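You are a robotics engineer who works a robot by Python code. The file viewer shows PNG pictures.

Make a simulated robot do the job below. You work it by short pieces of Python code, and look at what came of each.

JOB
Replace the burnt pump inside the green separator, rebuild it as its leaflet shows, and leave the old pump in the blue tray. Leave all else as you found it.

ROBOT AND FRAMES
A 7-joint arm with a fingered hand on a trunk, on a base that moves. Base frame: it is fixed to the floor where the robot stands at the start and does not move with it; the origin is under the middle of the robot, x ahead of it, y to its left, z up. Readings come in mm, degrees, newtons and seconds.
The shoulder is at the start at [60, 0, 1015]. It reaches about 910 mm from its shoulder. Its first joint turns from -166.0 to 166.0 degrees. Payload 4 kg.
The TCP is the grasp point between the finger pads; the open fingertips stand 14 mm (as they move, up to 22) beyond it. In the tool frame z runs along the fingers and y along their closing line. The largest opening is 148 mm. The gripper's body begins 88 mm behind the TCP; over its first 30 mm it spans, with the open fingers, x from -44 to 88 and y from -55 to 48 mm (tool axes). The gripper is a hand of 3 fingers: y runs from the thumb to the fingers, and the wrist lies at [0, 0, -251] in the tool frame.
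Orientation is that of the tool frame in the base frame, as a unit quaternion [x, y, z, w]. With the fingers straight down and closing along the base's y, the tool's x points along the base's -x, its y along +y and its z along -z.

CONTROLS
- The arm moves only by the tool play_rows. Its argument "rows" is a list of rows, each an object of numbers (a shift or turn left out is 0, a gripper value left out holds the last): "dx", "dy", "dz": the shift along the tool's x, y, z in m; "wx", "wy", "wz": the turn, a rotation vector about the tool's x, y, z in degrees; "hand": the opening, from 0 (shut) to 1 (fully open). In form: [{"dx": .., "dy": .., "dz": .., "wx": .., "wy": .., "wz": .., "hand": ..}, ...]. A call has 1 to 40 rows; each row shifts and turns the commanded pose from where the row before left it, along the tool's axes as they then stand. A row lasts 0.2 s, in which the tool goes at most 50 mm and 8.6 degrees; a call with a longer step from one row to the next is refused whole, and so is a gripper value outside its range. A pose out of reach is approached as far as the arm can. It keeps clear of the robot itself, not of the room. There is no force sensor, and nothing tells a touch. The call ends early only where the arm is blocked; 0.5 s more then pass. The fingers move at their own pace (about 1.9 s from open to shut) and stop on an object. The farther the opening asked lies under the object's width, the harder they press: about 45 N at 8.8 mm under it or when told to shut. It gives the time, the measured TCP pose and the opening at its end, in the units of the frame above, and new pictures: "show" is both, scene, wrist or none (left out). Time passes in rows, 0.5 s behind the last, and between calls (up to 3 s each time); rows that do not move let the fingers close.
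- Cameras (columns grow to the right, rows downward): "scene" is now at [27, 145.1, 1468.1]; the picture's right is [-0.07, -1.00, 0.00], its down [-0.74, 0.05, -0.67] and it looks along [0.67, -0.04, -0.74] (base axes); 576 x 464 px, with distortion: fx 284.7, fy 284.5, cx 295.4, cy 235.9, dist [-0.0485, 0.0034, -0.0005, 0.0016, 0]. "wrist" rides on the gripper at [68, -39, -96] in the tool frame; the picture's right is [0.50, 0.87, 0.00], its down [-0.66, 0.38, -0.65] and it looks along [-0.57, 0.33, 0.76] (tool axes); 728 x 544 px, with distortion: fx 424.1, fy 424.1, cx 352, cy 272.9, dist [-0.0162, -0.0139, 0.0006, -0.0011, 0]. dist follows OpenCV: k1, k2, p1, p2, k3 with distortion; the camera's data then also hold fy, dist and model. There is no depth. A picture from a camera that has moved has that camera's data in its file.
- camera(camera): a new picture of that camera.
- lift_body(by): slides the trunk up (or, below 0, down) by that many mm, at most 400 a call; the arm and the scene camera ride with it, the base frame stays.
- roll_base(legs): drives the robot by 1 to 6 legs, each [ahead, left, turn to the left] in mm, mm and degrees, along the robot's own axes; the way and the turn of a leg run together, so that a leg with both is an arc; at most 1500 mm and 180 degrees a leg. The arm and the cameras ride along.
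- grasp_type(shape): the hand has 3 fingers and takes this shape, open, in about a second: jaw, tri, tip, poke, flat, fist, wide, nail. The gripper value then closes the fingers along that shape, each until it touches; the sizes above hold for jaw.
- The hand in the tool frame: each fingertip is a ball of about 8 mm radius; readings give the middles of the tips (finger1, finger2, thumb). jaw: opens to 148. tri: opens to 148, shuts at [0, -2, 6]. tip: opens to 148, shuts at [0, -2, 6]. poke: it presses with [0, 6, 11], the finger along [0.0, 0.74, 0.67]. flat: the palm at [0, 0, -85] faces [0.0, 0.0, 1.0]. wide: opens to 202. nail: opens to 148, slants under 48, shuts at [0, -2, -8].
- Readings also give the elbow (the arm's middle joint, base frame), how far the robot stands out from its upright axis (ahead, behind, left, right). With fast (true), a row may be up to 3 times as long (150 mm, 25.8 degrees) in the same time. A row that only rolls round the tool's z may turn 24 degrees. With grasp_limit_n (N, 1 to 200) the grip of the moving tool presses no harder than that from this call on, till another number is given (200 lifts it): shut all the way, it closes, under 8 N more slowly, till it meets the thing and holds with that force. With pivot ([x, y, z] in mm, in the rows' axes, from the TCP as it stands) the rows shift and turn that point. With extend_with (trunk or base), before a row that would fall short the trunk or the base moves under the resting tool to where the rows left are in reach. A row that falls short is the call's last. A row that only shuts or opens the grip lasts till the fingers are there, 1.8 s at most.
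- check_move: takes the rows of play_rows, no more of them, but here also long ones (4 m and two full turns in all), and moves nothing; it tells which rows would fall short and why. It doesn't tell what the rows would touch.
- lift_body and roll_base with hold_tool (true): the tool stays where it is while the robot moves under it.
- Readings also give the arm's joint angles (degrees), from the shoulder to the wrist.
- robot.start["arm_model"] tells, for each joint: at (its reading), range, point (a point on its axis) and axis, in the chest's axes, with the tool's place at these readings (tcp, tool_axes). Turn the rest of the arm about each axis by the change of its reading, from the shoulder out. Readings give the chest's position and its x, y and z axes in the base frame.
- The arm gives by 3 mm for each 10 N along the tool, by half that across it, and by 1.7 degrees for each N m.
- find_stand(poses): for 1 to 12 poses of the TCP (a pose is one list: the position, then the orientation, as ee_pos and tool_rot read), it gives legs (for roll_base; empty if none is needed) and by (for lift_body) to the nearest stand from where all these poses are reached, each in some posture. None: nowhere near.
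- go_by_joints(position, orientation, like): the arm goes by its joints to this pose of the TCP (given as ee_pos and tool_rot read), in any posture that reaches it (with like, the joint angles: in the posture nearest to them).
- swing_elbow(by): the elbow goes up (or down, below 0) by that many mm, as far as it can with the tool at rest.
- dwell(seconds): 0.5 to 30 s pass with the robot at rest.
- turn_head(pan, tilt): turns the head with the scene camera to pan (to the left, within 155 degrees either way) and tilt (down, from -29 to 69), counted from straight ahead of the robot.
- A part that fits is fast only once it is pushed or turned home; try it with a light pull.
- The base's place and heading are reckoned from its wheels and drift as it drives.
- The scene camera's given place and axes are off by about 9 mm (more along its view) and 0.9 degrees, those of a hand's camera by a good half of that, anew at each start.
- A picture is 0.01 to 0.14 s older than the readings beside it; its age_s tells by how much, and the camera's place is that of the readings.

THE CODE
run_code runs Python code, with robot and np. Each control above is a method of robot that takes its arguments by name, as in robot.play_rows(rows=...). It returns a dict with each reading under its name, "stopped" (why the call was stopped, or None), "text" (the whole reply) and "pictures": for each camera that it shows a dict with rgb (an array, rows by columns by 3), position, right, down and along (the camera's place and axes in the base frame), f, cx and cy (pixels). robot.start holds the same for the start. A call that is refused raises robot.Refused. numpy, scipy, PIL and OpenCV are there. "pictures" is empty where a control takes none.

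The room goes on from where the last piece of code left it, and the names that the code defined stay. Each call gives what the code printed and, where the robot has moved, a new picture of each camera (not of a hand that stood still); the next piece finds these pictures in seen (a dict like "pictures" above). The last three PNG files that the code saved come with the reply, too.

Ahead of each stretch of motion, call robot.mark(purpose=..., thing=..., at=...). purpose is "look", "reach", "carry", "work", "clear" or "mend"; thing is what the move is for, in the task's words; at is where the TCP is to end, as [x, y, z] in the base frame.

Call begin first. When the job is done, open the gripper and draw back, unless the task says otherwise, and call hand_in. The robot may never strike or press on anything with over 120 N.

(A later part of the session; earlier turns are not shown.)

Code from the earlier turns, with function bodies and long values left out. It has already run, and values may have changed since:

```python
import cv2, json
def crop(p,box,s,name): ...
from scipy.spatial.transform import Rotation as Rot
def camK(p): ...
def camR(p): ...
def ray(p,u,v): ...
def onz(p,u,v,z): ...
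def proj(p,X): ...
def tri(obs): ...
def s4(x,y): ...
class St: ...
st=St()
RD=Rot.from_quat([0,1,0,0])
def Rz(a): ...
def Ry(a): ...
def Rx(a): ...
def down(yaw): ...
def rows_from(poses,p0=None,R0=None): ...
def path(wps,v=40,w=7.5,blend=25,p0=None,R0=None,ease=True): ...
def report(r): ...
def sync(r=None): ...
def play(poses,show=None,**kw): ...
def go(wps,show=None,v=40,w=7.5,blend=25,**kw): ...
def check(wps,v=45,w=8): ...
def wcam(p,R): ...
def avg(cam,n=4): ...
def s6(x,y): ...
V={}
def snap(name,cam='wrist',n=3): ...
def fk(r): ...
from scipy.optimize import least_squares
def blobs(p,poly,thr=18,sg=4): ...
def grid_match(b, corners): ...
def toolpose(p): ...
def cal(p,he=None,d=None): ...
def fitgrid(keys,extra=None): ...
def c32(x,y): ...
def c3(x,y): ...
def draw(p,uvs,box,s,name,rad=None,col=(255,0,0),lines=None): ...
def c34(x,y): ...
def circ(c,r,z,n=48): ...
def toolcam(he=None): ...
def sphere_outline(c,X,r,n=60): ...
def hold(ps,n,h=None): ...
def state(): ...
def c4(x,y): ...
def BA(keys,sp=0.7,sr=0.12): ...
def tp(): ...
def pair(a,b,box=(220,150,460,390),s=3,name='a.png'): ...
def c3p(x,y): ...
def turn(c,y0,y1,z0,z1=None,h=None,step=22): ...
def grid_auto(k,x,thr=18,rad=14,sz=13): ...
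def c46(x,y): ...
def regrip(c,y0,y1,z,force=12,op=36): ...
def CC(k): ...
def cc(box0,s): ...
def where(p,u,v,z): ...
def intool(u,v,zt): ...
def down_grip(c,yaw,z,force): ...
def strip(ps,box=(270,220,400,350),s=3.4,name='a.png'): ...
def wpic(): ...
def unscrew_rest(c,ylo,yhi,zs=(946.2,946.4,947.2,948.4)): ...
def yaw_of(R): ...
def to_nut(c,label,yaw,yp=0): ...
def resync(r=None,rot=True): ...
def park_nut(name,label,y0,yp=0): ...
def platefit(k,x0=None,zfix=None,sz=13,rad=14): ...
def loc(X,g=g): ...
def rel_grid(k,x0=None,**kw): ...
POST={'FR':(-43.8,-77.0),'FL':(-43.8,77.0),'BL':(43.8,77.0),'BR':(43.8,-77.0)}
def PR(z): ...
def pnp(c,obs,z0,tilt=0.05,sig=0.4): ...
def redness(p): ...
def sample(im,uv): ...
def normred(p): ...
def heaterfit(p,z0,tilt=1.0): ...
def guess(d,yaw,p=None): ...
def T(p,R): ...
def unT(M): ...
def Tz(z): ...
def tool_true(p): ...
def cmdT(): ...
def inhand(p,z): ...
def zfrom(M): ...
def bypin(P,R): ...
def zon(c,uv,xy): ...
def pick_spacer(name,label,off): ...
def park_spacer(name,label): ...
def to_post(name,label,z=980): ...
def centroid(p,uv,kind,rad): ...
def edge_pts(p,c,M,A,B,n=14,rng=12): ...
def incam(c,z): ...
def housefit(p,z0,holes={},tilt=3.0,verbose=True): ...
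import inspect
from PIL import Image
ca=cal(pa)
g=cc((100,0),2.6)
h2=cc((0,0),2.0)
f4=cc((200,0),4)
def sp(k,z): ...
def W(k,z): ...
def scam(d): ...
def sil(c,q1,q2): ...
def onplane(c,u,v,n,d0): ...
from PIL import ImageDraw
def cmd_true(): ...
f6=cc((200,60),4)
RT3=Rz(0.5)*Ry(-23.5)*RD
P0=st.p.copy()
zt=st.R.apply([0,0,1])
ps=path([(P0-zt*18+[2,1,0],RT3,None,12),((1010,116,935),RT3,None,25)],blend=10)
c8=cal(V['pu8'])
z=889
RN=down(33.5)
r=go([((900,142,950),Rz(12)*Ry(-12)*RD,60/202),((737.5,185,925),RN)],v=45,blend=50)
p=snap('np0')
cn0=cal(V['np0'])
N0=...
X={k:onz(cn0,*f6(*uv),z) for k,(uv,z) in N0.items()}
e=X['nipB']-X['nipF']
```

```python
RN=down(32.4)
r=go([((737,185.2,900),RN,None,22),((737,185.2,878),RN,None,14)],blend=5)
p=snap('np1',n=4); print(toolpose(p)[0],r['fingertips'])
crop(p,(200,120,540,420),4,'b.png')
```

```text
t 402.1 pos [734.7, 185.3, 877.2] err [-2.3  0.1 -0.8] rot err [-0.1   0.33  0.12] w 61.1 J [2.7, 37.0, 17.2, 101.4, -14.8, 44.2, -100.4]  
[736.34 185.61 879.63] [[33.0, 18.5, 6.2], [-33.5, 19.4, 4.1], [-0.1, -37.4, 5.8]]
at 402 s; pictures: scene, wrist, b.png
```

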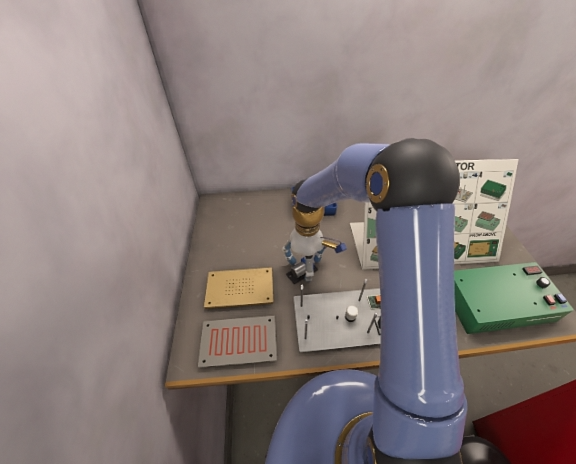

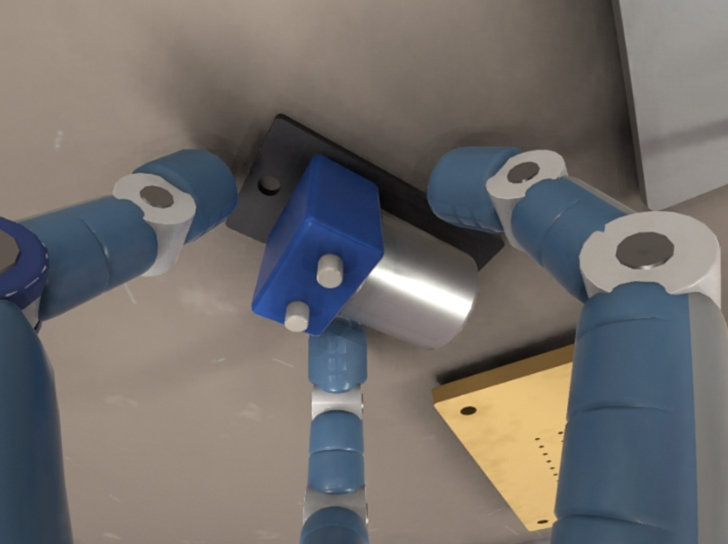

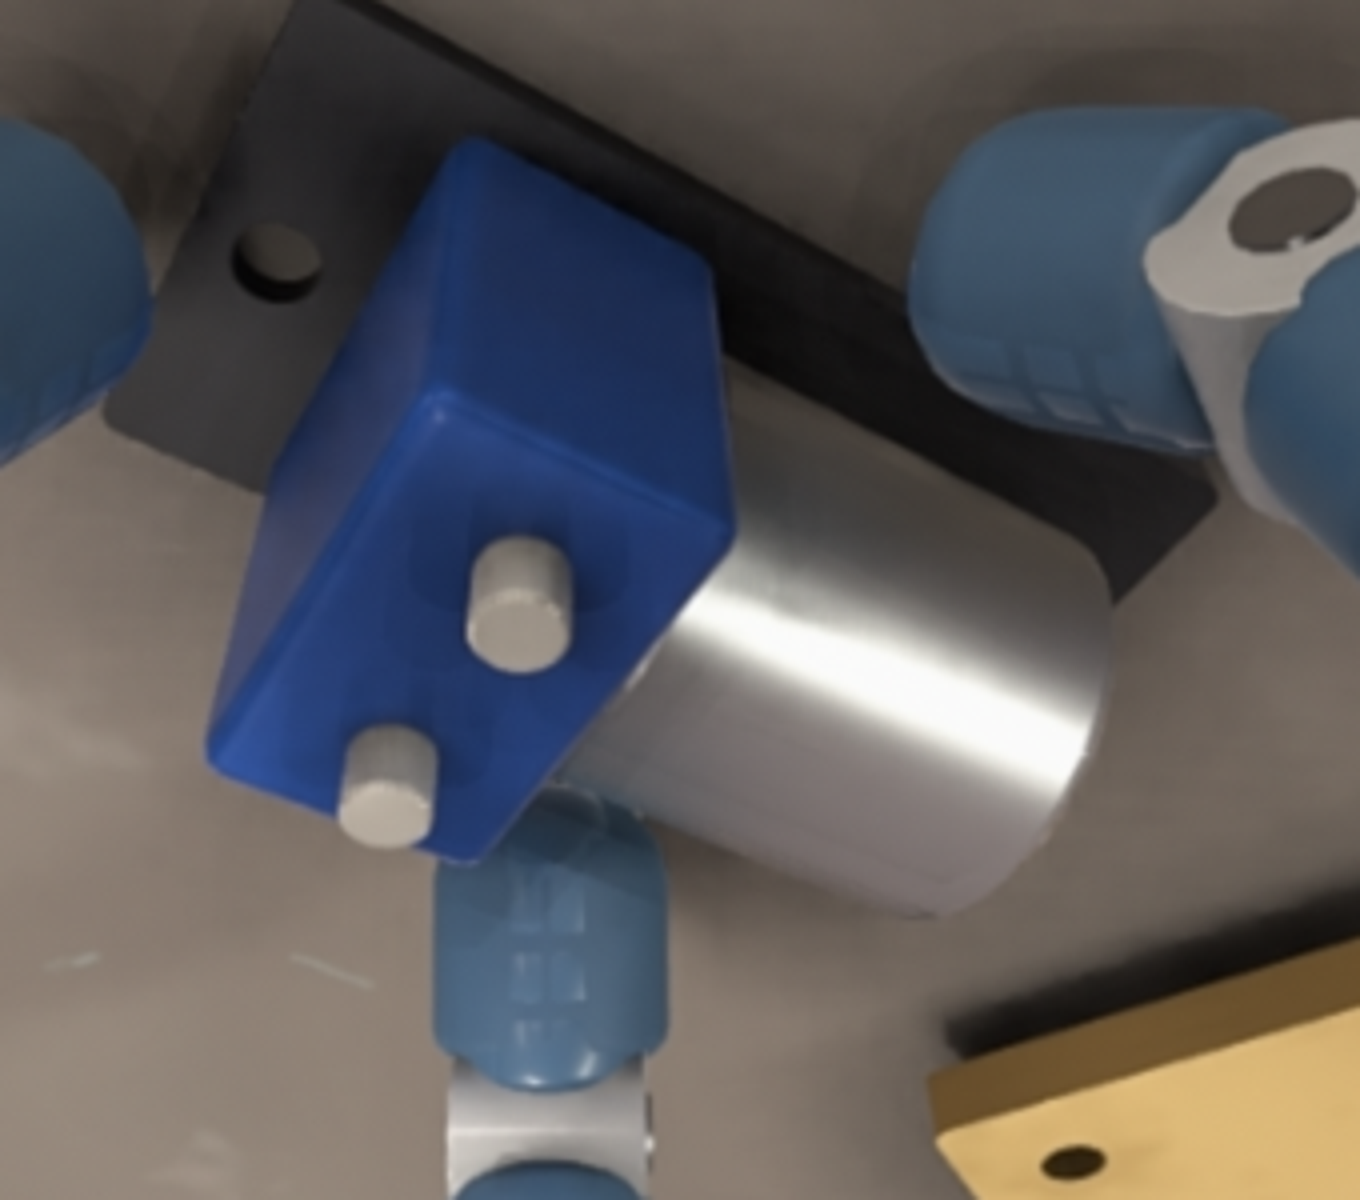

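```python
from scipy.ndimage import map_coordinates, gaussian_filter
PM0=dict(wx=21.,y0=-25.,y1=60.,t=3.,hx=17.6,hy=10.4,hz=38.,nx=9.,nr=3.1,nz=45.5,yh=-18.3,rh=2.9,rm=16.,zm=20.)
PK=list(PM0)
def pump_edges(m,cl,which=None):
    """cl: camera centre in the pump frame. returns points, tangents, labels"""
    P=[];Tn=[];L=[]; b=1.5
    def seg(a,e,n,lab,r=0,out=None):
        a=np.array(a,float);e=np.array(e,float);t=(e-a)/np.linalg.norm(e-a)
        for s in np.linspace(0,1,n):
            q=a+s*(e-a)
            if r:
                v=q-cl; v-=t*(v@t); D=np.linalg.norm(v); v/=D; nn=np.cross(t,v); nn*=np.sign(nn@np.array(out)); k=r/D
                q=q+r*(nn*np.sqrt(1-k*k)-v*k)
            P.append(q);Tn.append(t);L.append(lab)
    def arc(c,r,a0,a1,n,lab):
        v=np.array(c)-cl; az=np.arctan2(v[1],v[0])
        for a in az+np.radians(np.linspace(a0,a1,n)):
            P.append(np.array(c)+r*np.array([np.cos(a),np.sin(a),0]));Tn.append(np.array([-np.sin(a),np.cos(a),0]));L.append(lab)
    wx,y0,y1,t,hx,hy,hz=[m[k] for k in('wx','y0','y1','t','hx','hy','hz')]
    seg((-wx,y0+4,0.2),(-wx,y1-4,0.2),30,'front')
    seg((-wx+4,y0,0.2 if cl[1]<y0 else t),(wx-4,y0,0.2 if cl[1]<y0 else t),14,'end')
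    seg((wx,y0+3,t),(wx,y0+9,t),4,'back')
    seg((-wx+3,y1,t),(-wx+10,y1,t),4,'left')
    seg((hx-b,-hy+3,hz-b),(hx-b,hy-3,hz-b),8,'hback',b,(1,0,1))
    seg((-hx+3,hy-b,hz-b),(hx-3,hy-b,hz-b),12,'hleft',b,(0,1,1))
    seg((hx-b,-hy+b,t+5),(hx-b,-hy+b,hz-4),10,'hvb',b,(1,-1,0))
    seg((-hx+b,hy-b,t+5),(-hx+b,hy-b,hz-4),10,'hvf',b,(-1,1,0))
    seg((-hx+b,-hy+3,t+b),(-hx+b,hy-3,t+b),7,'hfb',b,(-1,0,-1))
    seg((-hx+3,-hy+b,t+b),(hx-3,-hy+b,t+b),10,'hrb',b,(0,-1,-1))
    for sx in(-1,1):
        arc((sx*m['nx'],0,m['nz']-0.3),m['nr'],-85,85,11,'nip%d'%sx)
    arc((0,m['yh'],t),m['rh'],-170,170,18,'hole')
    seg((0,hy+12,m['zm']),(0,hy+33,m['zm']),8,'mfront',m['rm'],(-1,0,-1))
    seg((0,hy+18,m['zm']),(0,hy+35,m['zm']),8,'mback',m['rm'],(1,0,1))
    return np.array(P),np.array(Tn),np.array(L)
def finger_mask(p,Xb):
    """True where the ray to the base point passes a finger first"""
    Tt=np.linalg.inv(tool_true(p)); c=cal(p); o=Tt[:3,:3]@c['position']+Tt[:3,3]; X=Xb@Tt[:3,:3].T+Tt[:3,3]
    bad=np.zeros(len(X),bool)
    for tip in np.array(p['tips']):
        u=np.r_[tip[:2]/np.linalg.norm(tip[:2]),0]
        pts=[tip+u*a+np.array([0,0,-z]) for a,z in[(0,0),(1.7,6),(3.4,12),(5,18),(7,25),(11,33),(15,42),(20,52),(20,65),(20,80)]]
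        for q in pts:
            d=X-o; Ld=np.linalg.norm(d,axis=1); d=d/Ld[:,None]; s=d@(q-o); dist=np.linalg.norm((q-o)-s[:,None]*d,axis=1)
            bad|=(dist<12.5)&(s<Ld+3)
    return bad
def edge_measure(img,uv,nrm,R=3.0):
    s=np.arange(-R-0.5,R+0.51,0.1); out=np.zeros(len(uv)); g=np.zeros(len(uv)); tn=np.c_[-nrm[:,1],nrm[:,0]]
    for i in range(len(uv)):
        pr=0
        for k in(-1,0,1):
            q=uv[i]+s[:,None]*nrm[i]+k*0.7*tn[i]
            pr=pr+np.stack([map_coordinates(img[...,ch],[q[:,1],q[:,0]],order=1,mode='nearest') for ch in range(3)],1)/3
        d=np.linalg.norm(pr[10:]-pr[:-10],axis=1); ss=s[5:-5]; j=np.argmax(d*(1-0.05*np.abs(ss)))
        w=np.clip(d-0.75*d[j],0,None)*(np.abs(ss-ss[j])<1.2); out[i]=(w@ss)/max(w.sum(),1e-9); g[i]=d[j]
    return out,g
def pump_view(p,c,M,m,R=3.0,skip=(),gmin=4):
    img=gaussian_filter(p['rgb'].astype(float),(0.5,0.5,0))
    cl=np.linalg.inv(M)[:3]@np.r_[c['position'],1]; P,Tn,L=pump_edges(m,cl)
    Xb=P@M[:3,:3].T+M[:3,3]; uv=proj(c,Xb); t2=proj(c,Xb+0.2*Tn@M[:3,:3].T)-uv; t2/=np.linalg.norm(t2,axis=1)[:,None]; nr=np.c_[t2[:,1],-t2[:,0]]
    off,g=edge_measure(img,uv,nr,R)
    ok=(g>gmin)&~finger_mask(p,Xb)&~np.isin(L,skip)&(uv[:,0]>4)&(uv[:,1]>4)&(uv[:,0]<723)&(uv[:,1]<539)
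    return uv+off[:,None]*nr,nr,ok,L
def pump_res(c,M,m,meas):
    q,nr,ok,L=meas; cl=np.linalg.inv(M)[:3]@np.r_[c['position'],1]; P,_,_=pump_edges(m,cl)
    return ((proj(c,P@M[:3,:3].T+M[:3,3])-q)*nr).sum(1)[ok]
def pump_draw(p,c,M,m,meas,box,s,name):
    im=Image.fromarray(p['rgb']).crop(box); im=im.resize((int(im.width*s),int(im.height*s)),Image.BICUBIC); dr=ImageDraw.Draw(im)
    cl=np.linalg.inv(M)[:3]@np.r_[c['position'],1]; P,_,_=pump_edges(m,cl); uv=proj(c,P@M[:3,:3].T+M[:3,3])
    for a,q,o in zip(uv,meas[0],meas[2]):
        x,y=(a-box[:2]+0.5)*s; dr.ellipse([x-2,y-2,x+2,y+2],fill='red' if o else 'gray')
        if o: x,y=(q-box[:2]+0.5)*s; dr.ellipse([x-1.5,y-1.5,x+1.5,y+1.5],fill='yellow')
    im.save(name)
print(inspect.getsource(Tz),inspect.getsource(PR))
views=['np0','np1','pu1','pu2','pu3']; cams=[cal(V[k]) for k in views]
zs=[np.array([738.6,183.3,850.5,32.3]),np.array([739.3,183.5,852.3,32.3]),np.array([576.5,140,860,2.6]),np.array([576.5,140,860,2.6]),np.array([577.5,141,859.5,2.6])]
# coarse start from hand-picked points
f7=cc((200,120),4); g6=cc((100,60),3)
picks=[[f6(531,472),f6(425,637),f6(338,255)],[f7(519,635),f7(385,812),f7(277,262)],[f4(555,755),f4(461,866),f4(422,388)],[f6(478,803),f6(383,898),f6(345,358)],[g6(634,688),g6(552,765),g6(517,303)]]
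Lp=np.array([[-9,0,45.5],[9,0,45.5],[0,-18.3,3]])
for i in range(5):
    s=least_squares(lambda z:np.r_[(proj(cams[i],Rz(z[3]).apply(Lp)+z[:3])-picks[i]).ravel(),(z[2]-zs[i][2])*0.7,(z[3]-zs[i][3])*2],zs[i]); zs[i]=s.x; print(views[i],s.x,np.abs(s.fun).max())
m=dict(PM0)
M_=lambda z:T(z[:3],Rz(z[3]))
meas=pump_view(V['np1'],cams[1],M_(zs[1]),m,R=4); pump_draw(V['np1'],cams[1],M_(zs[1]),m,meas,(200,90,540,380),4,'a.png')
```

```text
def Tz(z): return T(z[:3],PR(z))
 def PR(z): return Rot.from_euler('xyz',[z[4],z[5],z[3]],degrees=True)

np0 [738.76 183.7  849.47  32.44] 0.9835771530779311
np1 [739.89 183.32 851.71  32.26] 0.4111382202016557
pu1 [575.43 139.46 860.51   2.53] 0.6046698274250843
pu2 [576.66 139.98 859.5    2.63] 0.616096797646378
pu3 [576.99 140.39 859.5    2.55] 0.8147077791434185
at 402 s; pictures: a.png
```

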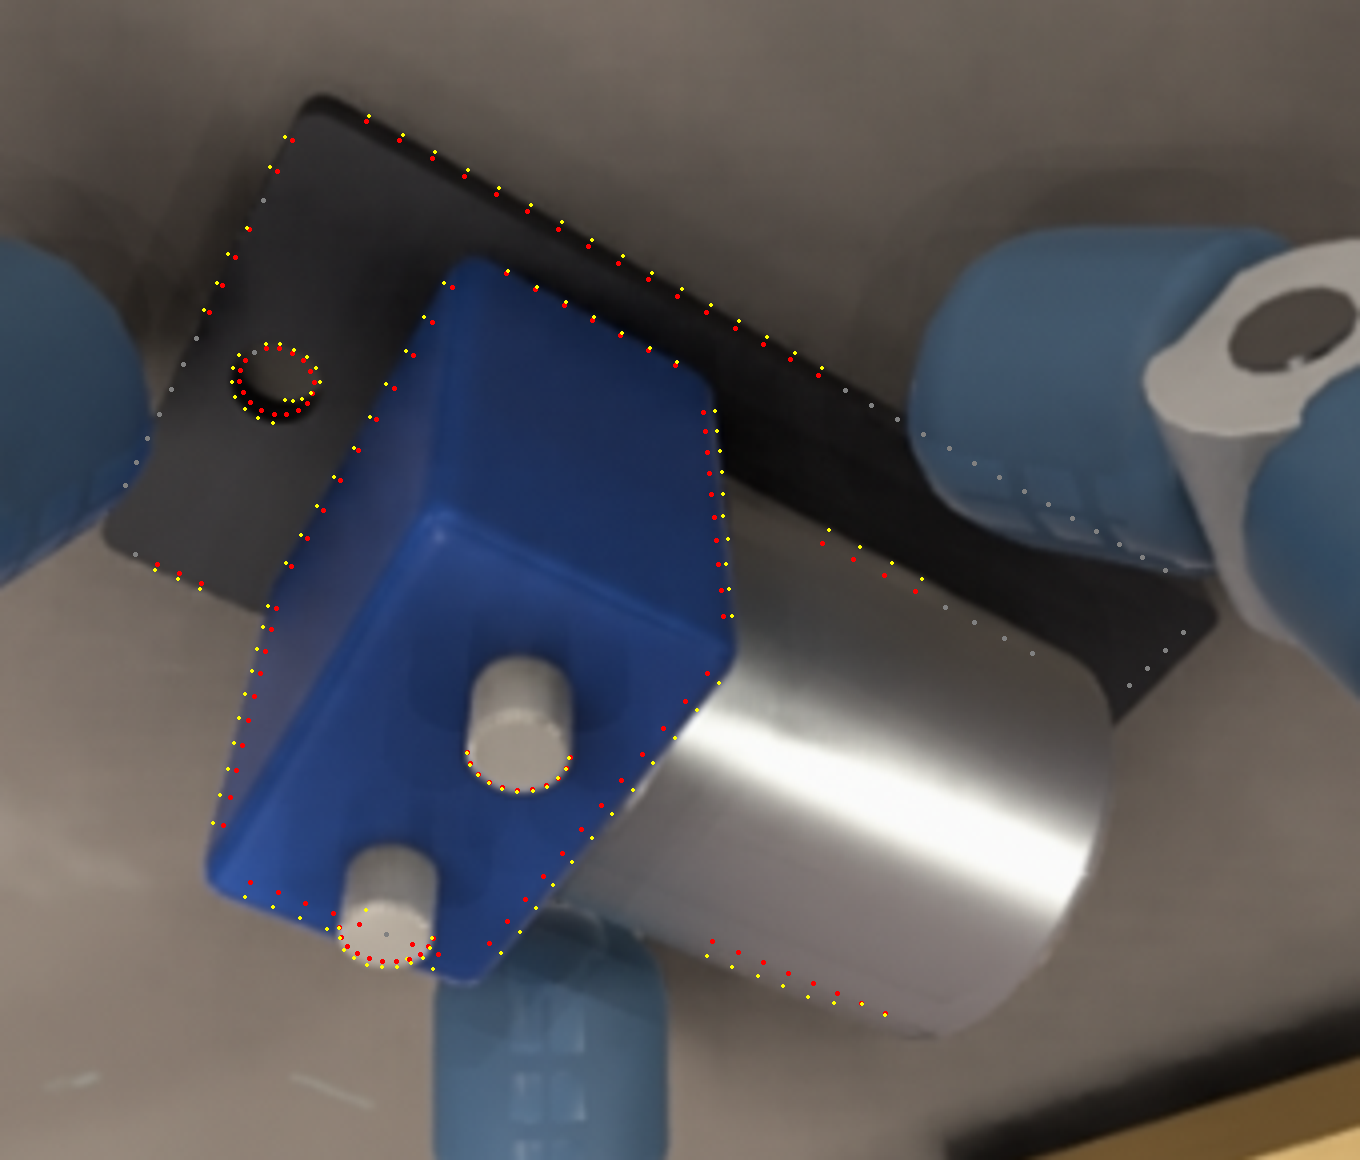

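```python
m.update(wx=21.5,y0=-25.5,hx=18.2,hy=11,hz=38.5,rh=3.4,rm=17,zm=21)
Z=np.array([np.r_[z,0,0] for z in zs])
for it,R in enumerate((3.5,2.5,1.5,1.3)):
    ms=[pump_view(V[k],cams[i],Tz(Z[i]),m,R=R) for i,k in enumerate(views)]
    def res(x):
        mm=dict(zip(PK,x[:len(PK)])); ZZ=x[len(PK):].reshape(-1,6); out=[]
        for i in range(5):
            e=pump_res(cams[i],Tz(ZZ[i]),mm,ms[i])/0.3; out.append(np.sign(e)*np.sqrt(2*np.log1p(e*e/2)))
        out+=[ZZ[:,4:].ravel()/0.15,(ZZ[0,:3]-ZZ[1,:3])/1.1,(ZZ[2:,:3]-ZZ[2:,:3].mean(0)).ravel()/0.8,(ZZ[:2,2]-850.5)/0.9,(ZZ[2:,2]-860)/1.0,[(mm['t']-3)/0.2,(mm['y1']-60)/3]]
        return np.concatenate(out)
    s=least_squares(res,np.r_[[m[k] for k in PK],Z.ravel()]); m=dict(zip(PK,s.x[:len(PK)])); Z=s.x[len(PK):].reshape(-1,6)
print({k:round(v,2) for k,v in m.items()}); print(Z)
for i in range(5): e=pump_res(cams[i],Tz(Z[i]),m,ms[i]); print(views[i],len(e),np.median(np.abs(e)).round(2))
PM=dict(m); ZP=Z.copy()
pump_draw(V['np1'],cams[1],Tz(Z[1]),m,ms[1],(200,90,540,380),4,'a.png')
M=inhand(V['np1'],Z[1])
```

```text
{'wx': np.float64(20.89), 'y0': np.float64(-24.94), 'y1': np.float64(60.03), 't': np.float64(4.33), 'hx': np.float64(17.74), 'hy': np.float64(10.83), 'hz': np.float64(40.09), 'nx': np.float64(8.96), 'nr': np.float64(2.93), 'nz': np.float64(46.49), 'yh': np.float64(-17.95), 'rh': np.float64(3.44), 'rm': np.float64(16.92), 'zm': np.float64(21.26)}
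[[738.57 183.25 850.18  32.42   0.1   -0.12]
 [739.31 182.32 852.52  32.56   0.06  -0.15]
 [575.51 139.26 860.33   2.34  -0.16   0.  ]
 [575.77 139.49 859.87   2.26  -0.14  -0.06]
 [576.31 139.87 859.69   2.29  -0.24   0.  ]]
np0 146 0.11
np1 133 0.16
pu1 150 0.13
pu2 127 0.11
pu3 114 0.14
  in hand [-0.81 -4.41 27.1 ] [-0.   -0.33  0.01]
at 402 s; pictures: a.png
```

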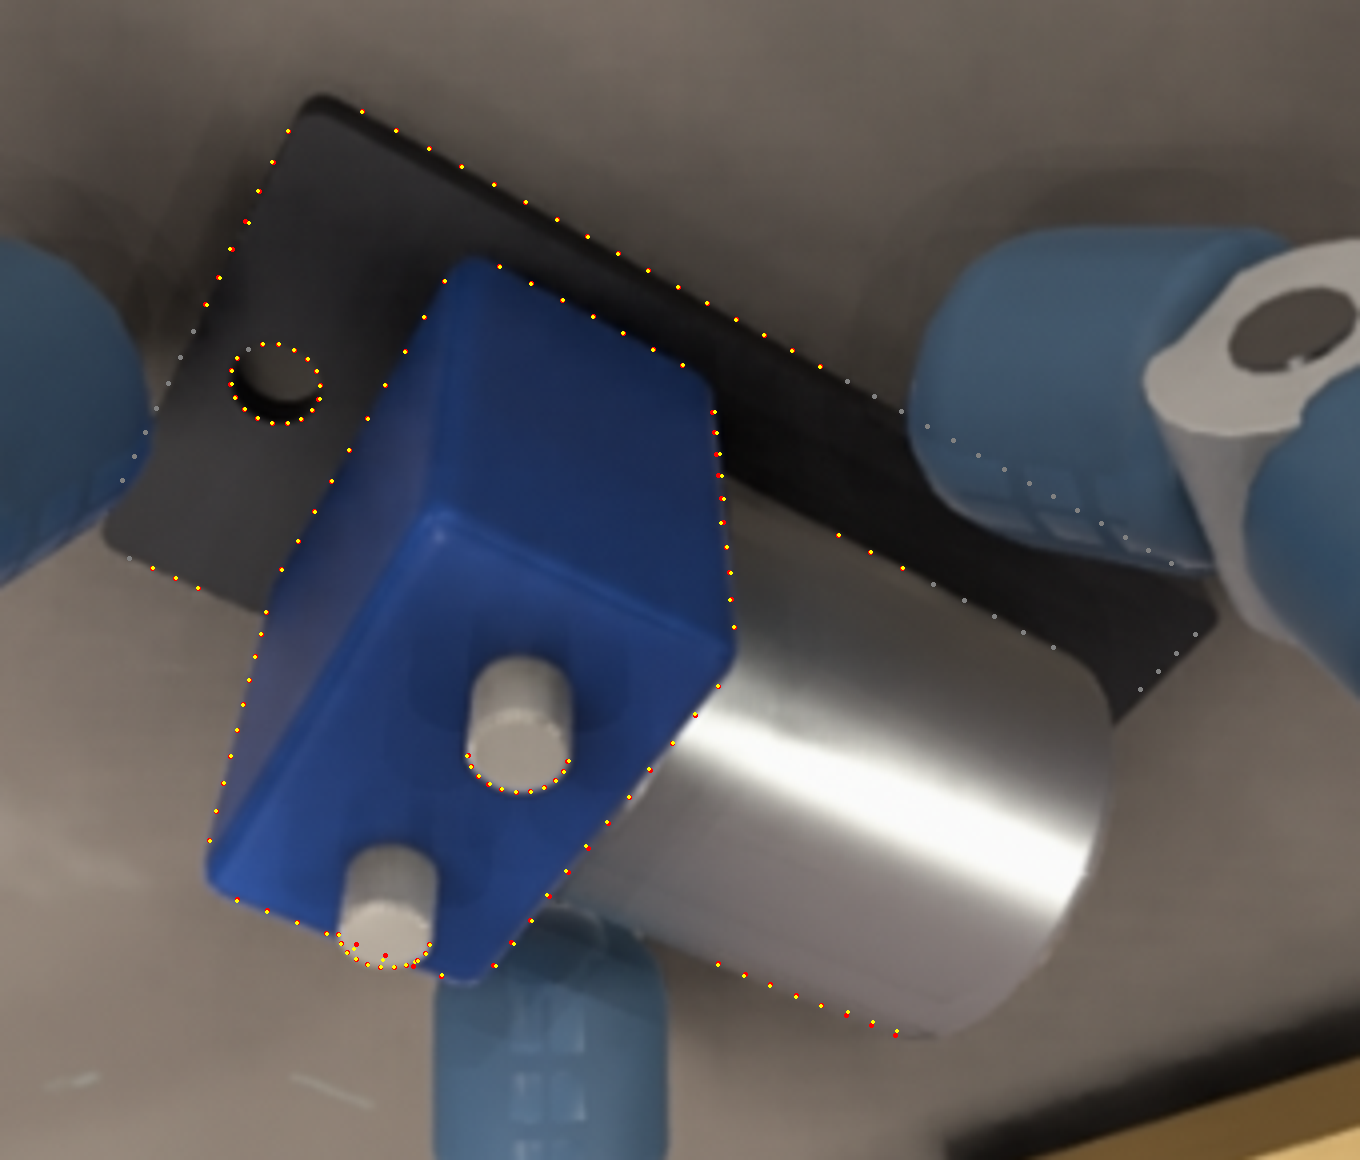

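```python
def pumpfit(p,z0,Rs=(4,2.5,1.5,1.2),skip=(),name=None):
    c=cal(p); z=np.array(z0,float)
    for R in Rs:
        ms_=pump_view(p,c,Tz(z),PM,R=R,skip=skip)
        s=least_squares(lambda q:pump_res(c,Tz(q),PM,ms_)/0.3,z,loss='cauchy',f_scale=max(1,R)); z=s.x
    e=pump_res(c,Tz(z),PM,ms_); print('pump',z,len(e),'med',np.median(np.abs(e)).round(2),'out',(np.abs(e)>0.6).sum())
    if name: pump_draw(p,c,Tz(z),PM,ms_,(200,90,540,380),4,name)
    return z
MP0=M.copy()
robot.mark(purpose='reach',thing='new pump',at=[737,185,878])
r=play(hold([],1,0.0)+hold([],1),grasp_limit_n=14); print(r['fingertips'])
robot.mark(purpose='carry',thing='new pump',at=[576,143,888])
RS=down(2.3)
wps=[((735,184,905),down(31),None,16),((680,141,934),down(8),None,30),((606,137,928),RS,None,28)]
check(wps)
r=go(wps,blend=25)
p=snap('np2',n=4); print(toolpose(p)[0],r['fingertips'])
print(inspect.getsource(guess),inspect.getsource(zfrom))
Image.fromarray(p['rgb']).resize((1456,1088),Image.BICUBIC).save('b.png')
z=pumpfit(p,zfrom(tool_true(p)@MP0),Rs=(7,5,3,2,1.3),name='a.png'); MP=inhand(p,z)
```

```text
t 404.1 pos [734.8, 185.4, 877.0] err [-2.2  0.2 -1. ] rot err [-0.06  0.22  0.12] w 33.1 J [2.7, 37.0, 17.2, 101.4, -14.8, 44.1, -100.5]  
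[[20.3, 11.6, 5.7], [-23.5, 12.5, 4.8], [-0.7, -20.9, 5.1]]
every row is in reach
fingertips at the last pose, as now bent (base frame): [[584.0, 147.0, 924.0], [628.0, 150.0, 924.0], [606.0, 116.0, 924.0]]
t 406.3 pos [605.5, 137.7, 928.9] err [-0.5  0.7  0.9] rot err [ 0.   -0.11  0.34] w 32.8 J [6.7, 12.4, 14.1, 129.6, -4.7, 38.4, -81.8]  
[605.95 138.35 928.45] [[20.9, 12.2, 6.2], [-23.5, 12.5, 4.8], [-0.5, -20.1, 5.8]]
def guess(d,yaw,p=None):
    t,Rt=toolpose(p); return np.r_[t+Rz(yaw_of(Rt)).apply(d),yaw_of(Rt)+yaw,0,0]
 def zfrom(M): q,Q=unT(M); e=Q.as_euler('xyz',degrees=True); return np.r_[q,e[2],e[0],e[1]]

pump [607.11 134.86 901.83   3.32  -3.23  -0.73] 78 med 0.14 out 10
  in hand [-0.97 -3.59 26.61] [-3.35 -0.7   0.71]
at 406 s; pictures: scene, wrist, b.png, a.png
```

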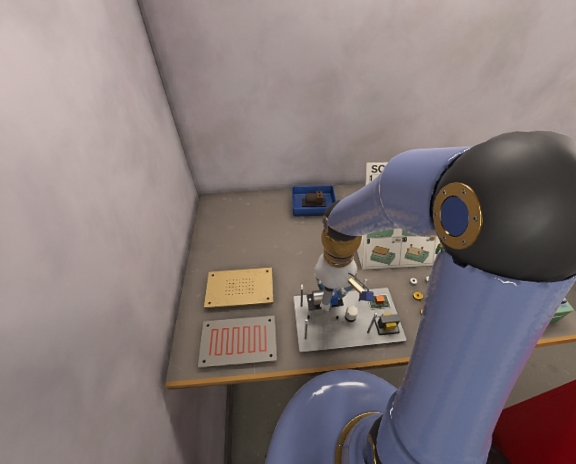

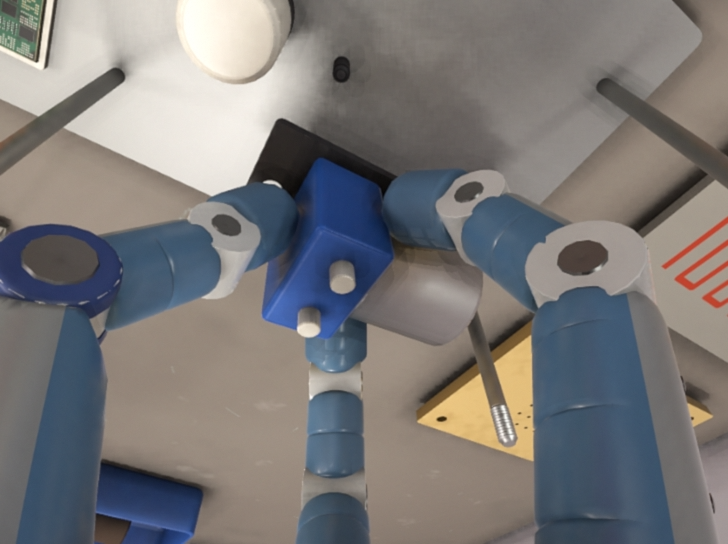

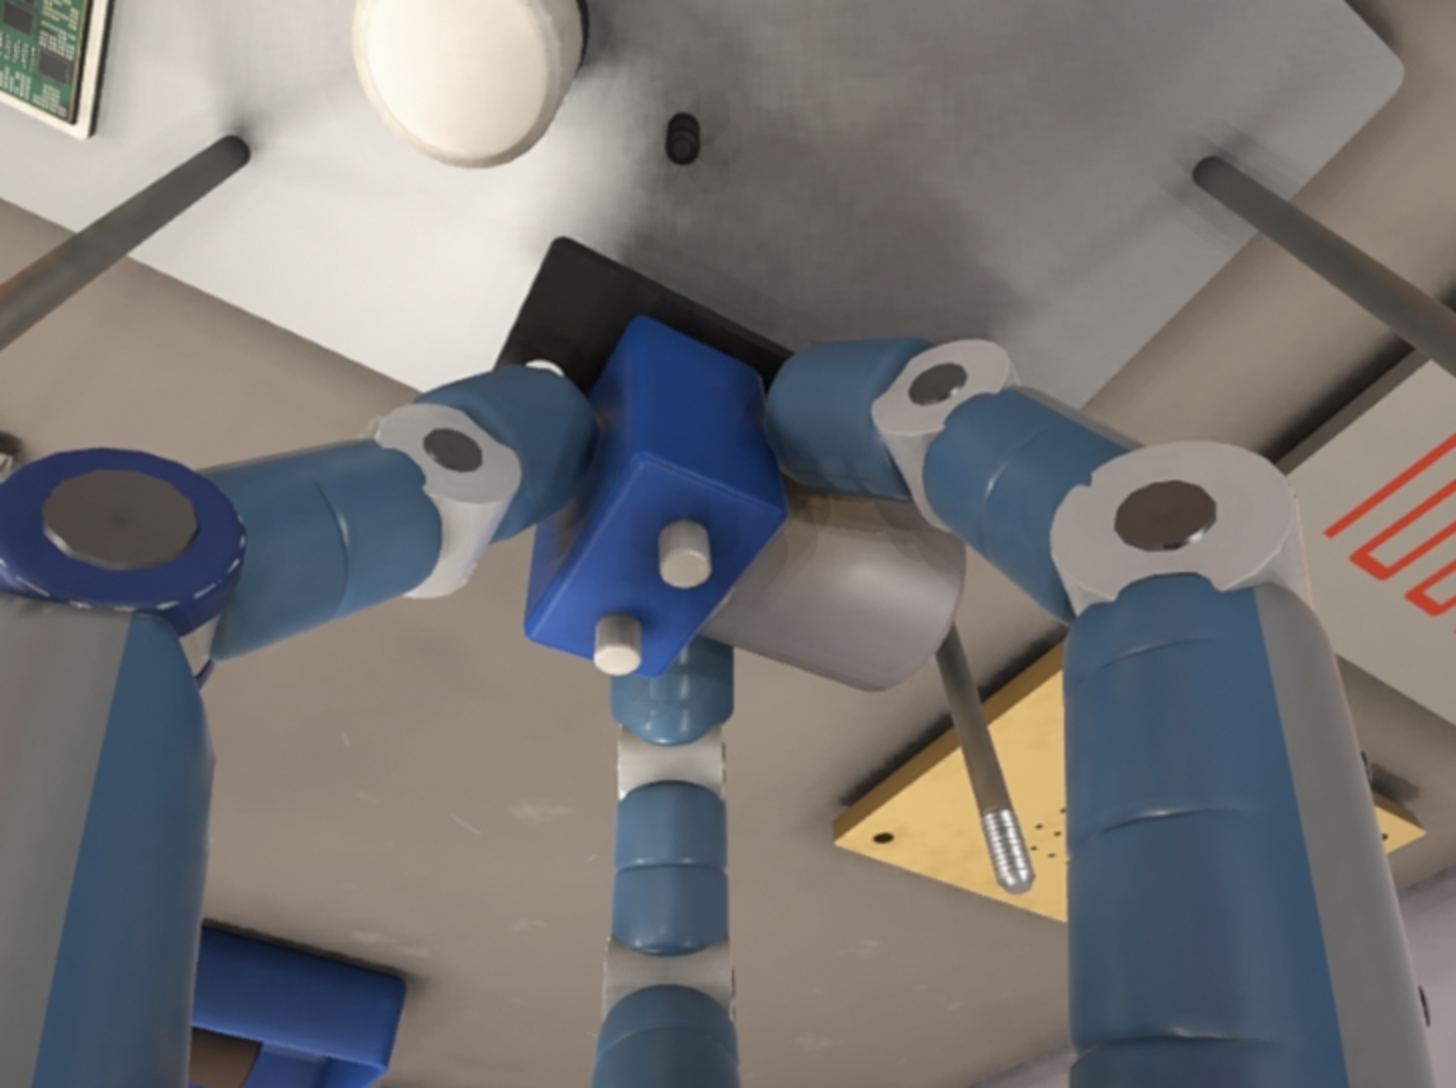

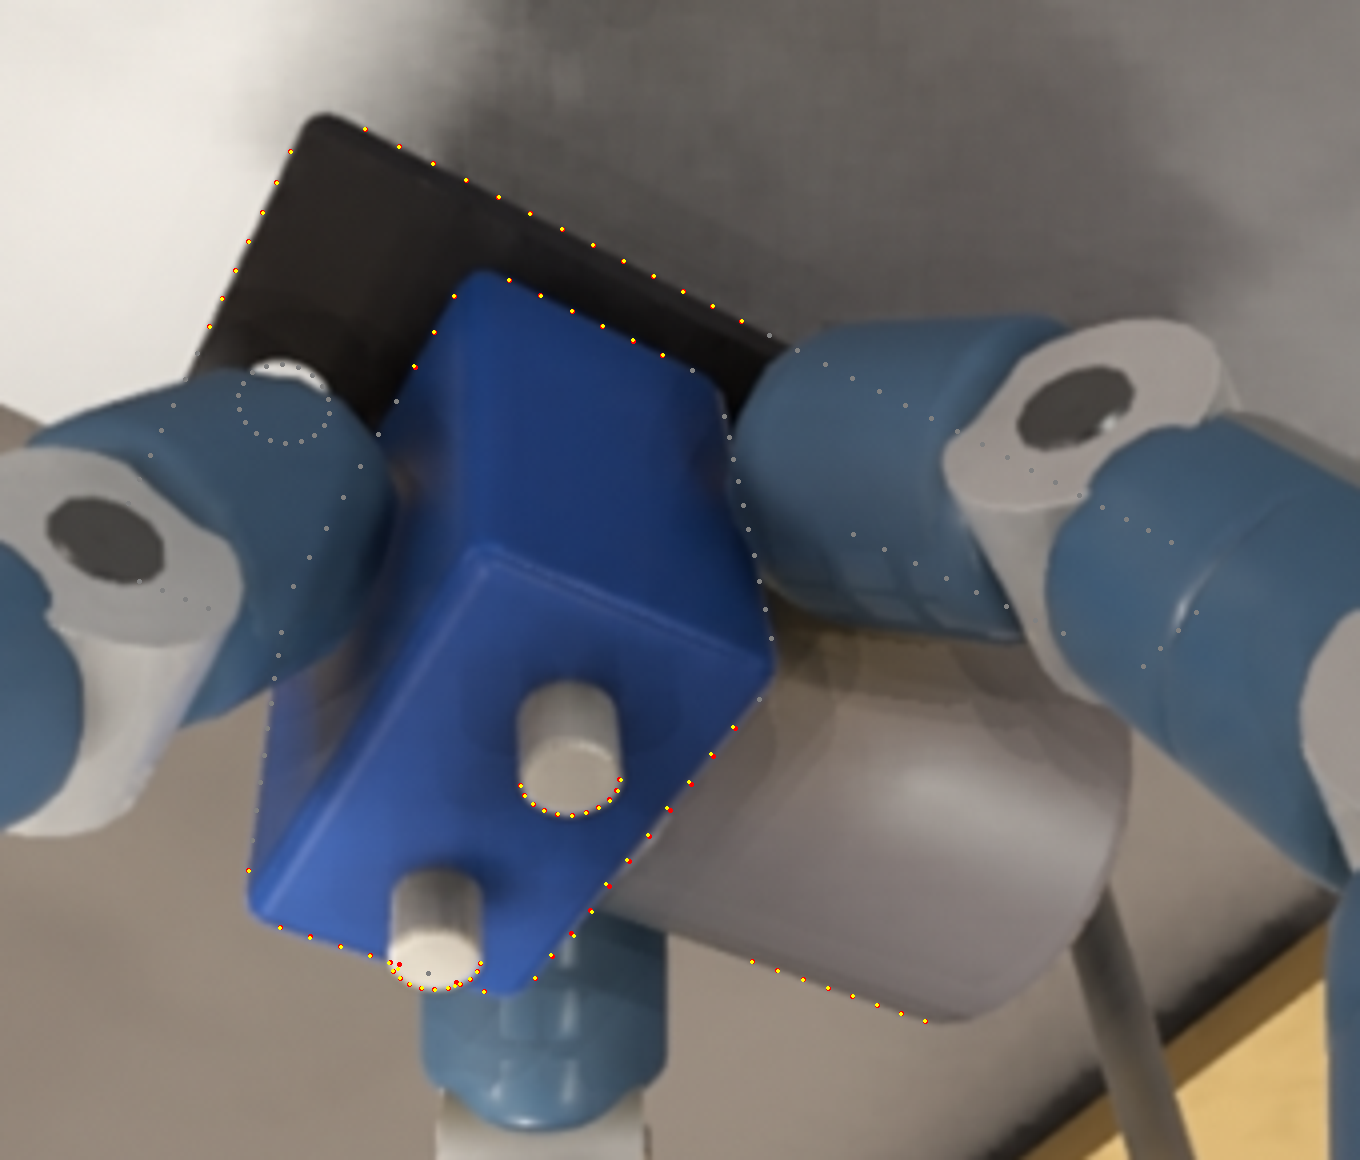

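```python
SM=dict(p1x=2.7,p1y=-8.0,p2x=10.5,p2y=64.6,pr=2.4,ph=10.,fx=1.8,fy=-42.6,fr=13.8,fz=35.,r=2.85,H=98.4)
SK=list(SM)
def sep_edges(m,cl,posts=True,pins=True,filt=True,zlo=0):
    P=[];Tn=[];L=[]
    def side(x,y,r,z0,z1,n,lab):
        v=np.array([x,y])-cl[:2]; D=np.linalg.norm(v); v/=D; k=min(r/D,0.99)
        for sg in(-1,1):
            q=np.array([x,y])+r*(sg*np.array([-v[1],v[0]])*np.sqrt(1-k*k)-v*k)
            for z in np.linspace(z0,z1,n): P.append([q[0],q[1],z]);Tn.append([0,0,1.]);L.append(lab)
    def arc(x,y,z,r,a0,a1,n,lab):
        az=np.arctan2(y-cl[1],x-cl[0])
        for a in az+np.radians(np.linspace(a0,a1,n)): P.append([x+r*np.cos(a),y+r*np.sin(a),z]);Tn.append([-np.sin(a),np.cos(a),0]);L.append(lab)
    if posts:
        for k,(x,y) in POST.items():
            side(x,y,m['r'],zlo+4,m['H']-14,10,k)
            if zlo==0: arc(x,y,0,m['r'],120,240,5,k+'f')
    if pins:
        for k in('p1','p2'):
            side(m[k+'x'],m[k+'y'],m['pr'],1,m['ph']-2.5,3,k); arc(m[k+'x'],m[k+'y'],0,m['pr'],110,250,5,k); arc(m[k+'x'],m[k+'y'],m['ph']-1,m['pr'],-70,70,5,k)
    if filt: arc(m['fx'],m['fy'],m['fz'],m['fr'],-80,80,14,'filt')
    return np.array(P),np.array(Tn),np.array(L)
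def gen_view(p,c,M,efun,R=3.0,skip=(),gmin=6,polys=()):
    img=gaussian_filter(p['rgb'].astype(float),(0.5,0.5,0))
    cl=np.linalg.inv(M)[:3]@np.r_[c['position'],1]; P,Tn,L=efun(cl)
    Xb=P@M[:3,:3].T+M[:3,3]; dep=(Xb-c['position'])@np.array(c['along']); lat=np.linalg.norm(Xb-c['position'],axis=1)
    uv=proj(c,Xb); t2=proj(c,Xb+0.2*Tn@M[:3,:3].T)-uv; t2/=np.linalg.norm(t2,axis=1)[:,None]+1e-12; nr=np.c_[t2[:,1],-t2[:,0]]
    vis=(dep>0.6*lat)&(uv[:,0]>4)&(uv[:,1]>4)&(uv[:,0]<723)&(uv[:,1]<539)
    off,g=edge_measure(img,np.where(vis[:,None],uv,5),nr,R)
    ok=vis&(g>gmin)&~finger_mask(p,Xb)&~np.isin(L,skip)
    for po in polys: ok&=np.array([cv2.pointPolygonTest(np.array(po,np.float32),(float(a),float(b)),True)<-3 for a,b in np.clip(uv,-1e4,1e4)])
    return uv+off[:,None]*nr,nr,ok,L
def gen_res(c,M,efun,meas):
    q,nr,ok,L=meas; cl=np.linalg.inv(M)[:3]@np.r_[c['position'],1]; P,_,_=efun(cl)
    return ((proj(c,(P@M[:3,:3].T+M[:3,3])[ok])-q[ok])*nr[ok]).sum(1)
def gen_draw(p,c,M,efun,meas,box,s,name):
    im=Image.fromarray(p['rgb']).crop(box); im=im.resize((int(im.width*s),int(im.height*s)),Image.BICUBIC); dr=ImageDraw.Draw(im)
    cl=np.linalg.inv(M)[:3]@np.r_[c['position'],1]; P,_,_=efun(cl); uv=proj(c,P@M[:3,:3].T+M[:3,3])
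    for a,q,o in zip(uv,meas[0],meas[2]):
        if not(-50<a[0]<800 and -50<a[1]<600): continue
        x,y=(a-box[:2]+0.5)*s; dr.ellipse([x-2,y-2,x+2,y+2],fill='red' if o else 'gray')
        if o: x,y=(q-box[:2]+0.5)*s; dr.ellipse([x-1.5,y-1.5,x+1.5,y+1.5],fill='yellow')
    im.save(name)
def pump_poly(c,z):
    m=PM; pts=[(x,y,zz) for x in(-21,21) for y in(-25,60) for zz in(0,4.3)]+[(x,y,40) for x in(-18,18) for y in(-11,11)]+[(x,49,zz) for x,zz in[(-17,21),(17,21),(0,38),(12,33),(-12,33)]]+[(12,0,47)]
    M=Tz(z); return cv2.convexHull(proj(c,np.array(pts)@M[:3,:3].T+M[:3,3]).astype(np.float32))[:,0,:]
zp2=z.copy()
zp5=pumpfit(V['pu5'],zfrom(tool_true(V['pu5'])@np.linalg.inv(tool_true(V['pu3']))@T([0,2,0],Rz(0))@Tz(ZP[4])),Rs=(8,5,3,2,1.3))
sv=['pu1','pu2','pu3','pu5','np2']; sc=[cal(V[k]) for k in sv]; pol=[pump_poly(c_,z_) for c_,z_ in zip(sc,[ZP[2],ZP[3],ZP[4],zp5,zp2])]
ZS=np.array([[574,130,860,2.35,0,0]]*5,float); ZS[3,:2]+=[0.4,1]; ZS[4,:2]+=[0,0.5]
sm=dict(SM)
for it,R in enumerate((4,3,2,1.5,1.3)):
    ms=[gen_view(V[k],sc[i],Tz(ZS[i]),lambda cl:sep_edges(sm,cl),R=R,polys=[pol[i]]) for i,k in enumerate(sv)]
    def res(x):
        mm=dict(zip(SK,x[:len(SK)])); ZZ=x[len(SK):].reshape(-1,6); out=[]
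        for i in range(5):
            e=gen_res(sc[i],Tz(ZZ[i]),lambda cl:sep_edges(mm,cl),ms[i])/(0.25*R); out.append(np.sign(e)*np.sqrt(2*np.log1p(e*e/2)))
        out+=[ZZ[:,4:].ravel()/0.2,(ZZ[:,:3]-ZZ[:,:3].mean(0)).ravel()/0.9,(ZZ[:,2]-860)/1.0,(ZZ[:,3]-2.35)/0.3,[(mm['H']-98.4)/0.1],(x[:len(SK)]-np.array([SM[k] for k in SK]))/np.array([2,2,2,2,.3,1,2,2,1,2,.2,1])]
        return np.concatenate(out)
    s=least_squares(res,np.r_[[sm[k] for k in SK],ZS.ravel()]); sm=dict(zip(SK,s.x[:len(SK)])); ZS=s.x[len(SK):].reshape(-1,6)
print({k:round(float(v),2) for k,v in sm.items()}); print(ZS)
for i in range(5): e=gen_res(sc[i],Tz(ZS[i]),lambda cl:sep_edges(sm,cl),ms[i]); print(sv[i],len(e),np.median(np.abs(e)).round(2))
for i in range(3): print('old pump in sep frame',zfrom(np.linalg.inv(Tz(ZS[i]))@Tz(ZP[2+i])))
gen_draw(V['np2'],sc[4],Tz(ZS[4]),lambda cl:sep_edges(sm,cl),ms[4],(0,0,728,460),2,'a.png')
gen_draw(V['pu5'],sc[3],Tz(ZS[3]),lambda cl:sep_edges(sm,cl),ms[3],(0,0,728,220),2,'b.png')
```

```text
pump [575.13 139.21 968.27   0.4   -3.82   0.58] 103 med 0.11 out 14
{'p1x': -0.01, 'p1y': -9.02, 'p2x': 8.13, 'p2y': 62.95, 'pr': 2.85, 'ph': 11.63, 'fx': 0.71, 'fy': -43.36, 'fr': 12.89, 'fz': 34.43, 'r': 2.72, 'H': 98.4}
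[[575.23 130.6  861.18   2.55  -0.08   0.2 ]
 [575.69 130.74 860.6    2.57  -0.03   0.2 ]
 [576.26 131.08 860.41   2.62  -0.15   0.25]
 [575.24 130.72 861.86   2.52  -0.12  -0.16]
 [575.89 130.95 860.74   2.47   0.14  -0.  ]]
pu1 65 0.19
pu2 45 0.2
pu3 38 0.23
pu5 84 0.11
np2 75 0.12
old pump in sep frame [ 0.67  8.64 -0.83 -0.21 -0.08 -0.2 ]
old pump in sep frame [ 0.47  8.74 -0.73 -0.31 -0.11 -0.26]
old pump in sep frame [ 0.45  8.77 -0.7  -0.33 -0.1  -0.25]
at 406 s; pictures: a.png, b.png
```

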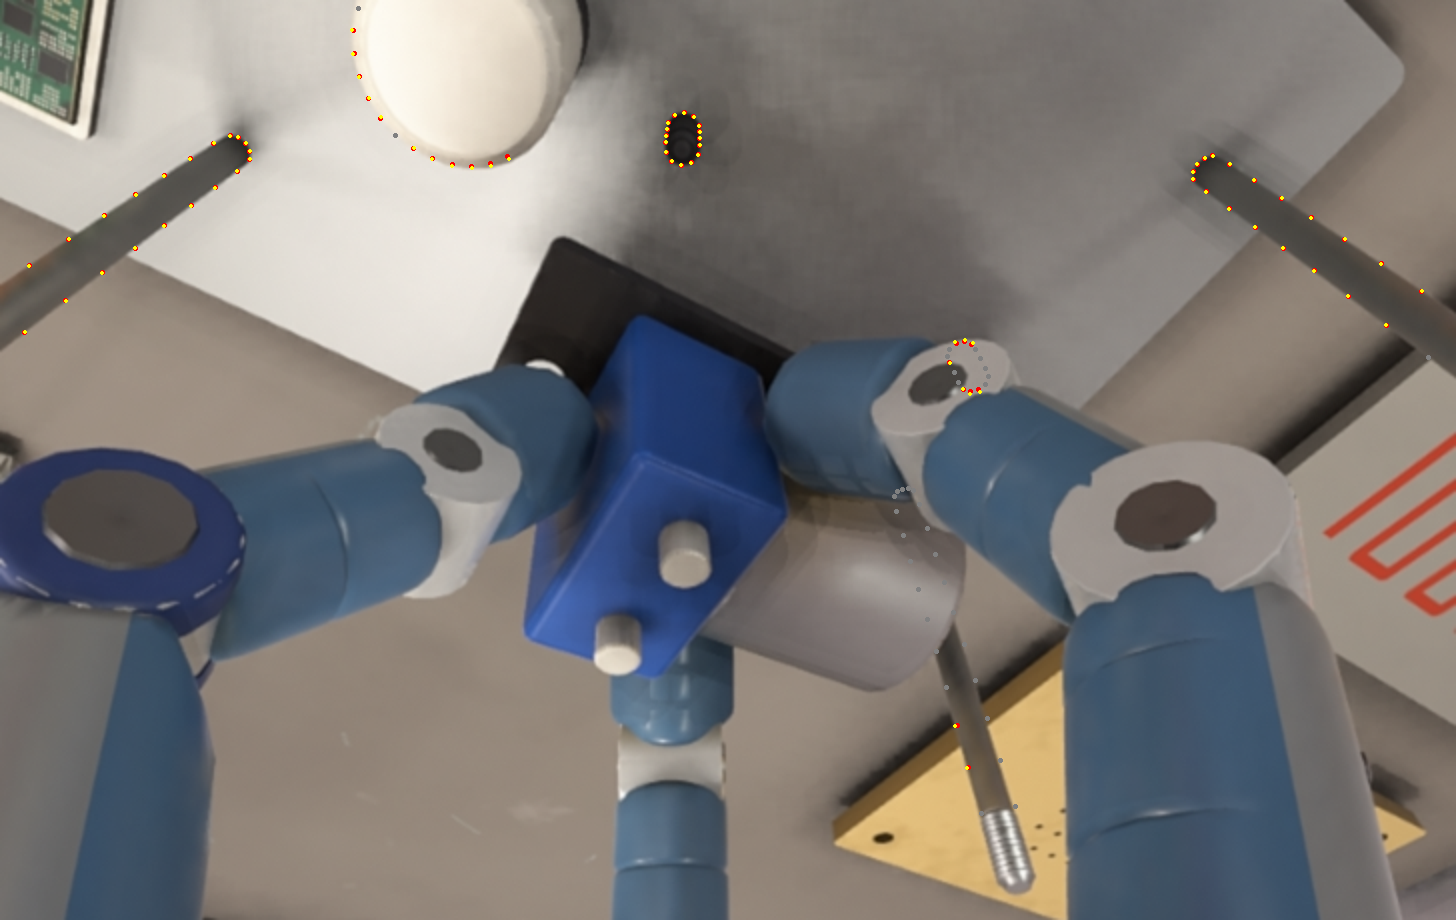

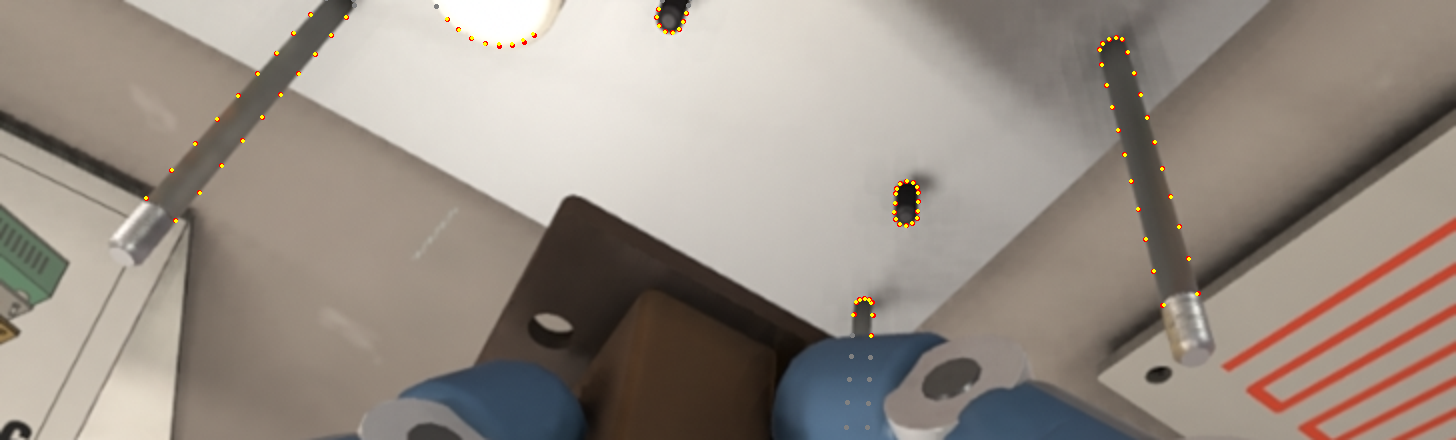

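```python
SM=dict(sm)
def sepfit(p,z0,polys=(),skip=(),Rs=(4,3,2,1.3),name=None,tilt=0.12,ef=None,box=(0,0,728,460)):
    c=cal(p); z=np.array(z0,float); ef=ef or (lambda cl:sep_edges(SM,cl))
    for R in Rs:
        ms_=gen_view(p,c,Tz(z),ef,R=R,polys=polys,skip=skip)
        def res(q):
            e=gen_res(c,Tz(q),ef,ms_)/(0.25*R); return np.r_[np.sign(e)*np.sqrt(2*np.log1p(e*e/2)),q[4:]/tilt,(q[:3]-z0[:3])/2,(q[3]-z0[3])/0.5]
        z=least_squares(res,z).x
    e=gen_res(c,Tz(z),ef,ms_); print('sep',z,len(e),'med',np.median(np.abs(e)).round(2),'out',(np.abs(e)>0.6).sum())
    if name: gen_draw(p,c,Tz(z),ef,ms_,box,2,name)
    return z
def rel_cmd(p,Mtool_des):
    """commanded pose that brings the true tool (as the picture's frame has it) to Mtool_des"""
    a,Ra=toolpose(p); b,Rb=unT(Mtool_des); return st.p+(b-a),(Rb*Ra.inv())*st.R
PT=np.array([0.45,9.25,-0.7])
Mh=MP@T([0,0,0],Rot.identity())
Md=Tz(ZS[4])@T(PT+[0,0,15],Rz(-0.1)*Rx(0.3))
q,Q=rel_cmd(V['np2'],Md@np.linalg.inv(MP)); print(q,(Q*RD.inv()).as_rotvec(degrees=True))
robot.mark(purpose='carry',thing='new pump',at=[float(q[0]),float(q[1]),float(q[2]-15)])
r=go([(q+[3,0,14],Q,None,16),(q,Q,None,9)],blend=10)
p=snap('np3',n=4); print(toolpose(p)[0],r['fingertips'])
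zp=pumpfit(p,zfrom(tool_true(p)@MP),Rs=(6,4,3,2,1.3),name='a.png'); MP=inhand(p,zp)
zs_=sepfit(p,np.r_[ZS[4][:4],0,0],polys=[pump_poly(cal(p),zp)],skip=('p1','p2'),name='b.png')
rel=zfrom(np.linalg.inv(Tz(zs_))@Tz(zp)); print('rel',rel-np.r_[PT,0,0,0])
```

```text
[575.3  140.63 901.42] [3.65 0.84 1.37]
t 407.7 pos [575.6, 141.9, 902.4] err [0.3  1.27 0.98] rot err [-0.21  0.18  0.36] w 33.6 J [9.4, 13.0, 15.1, 136.0, 0.5, 32.2, -86.8]  
[575.28 141.25 902.01] [[20.9, 12.2, 6.2], [-22.0, 12.4, 4.6], [0.1, -18.6, 4.4]]
pump [575.69 139.42 875.52   2.5   -0.51   0.61] 79 med 0.12 out 12
  in hand [-0.85 -3.5  26.31] [-4.13 -0.42  0.88]
sep [576.07 130.59 860.75   2.51   0.44  -0.18] 59 med 0.27 out 8
rel [-0.4  -0.29 15.41 -0.01 -0.95  0.79]
at 408 s; pictures: scene, wrist, a.png, b.png
```

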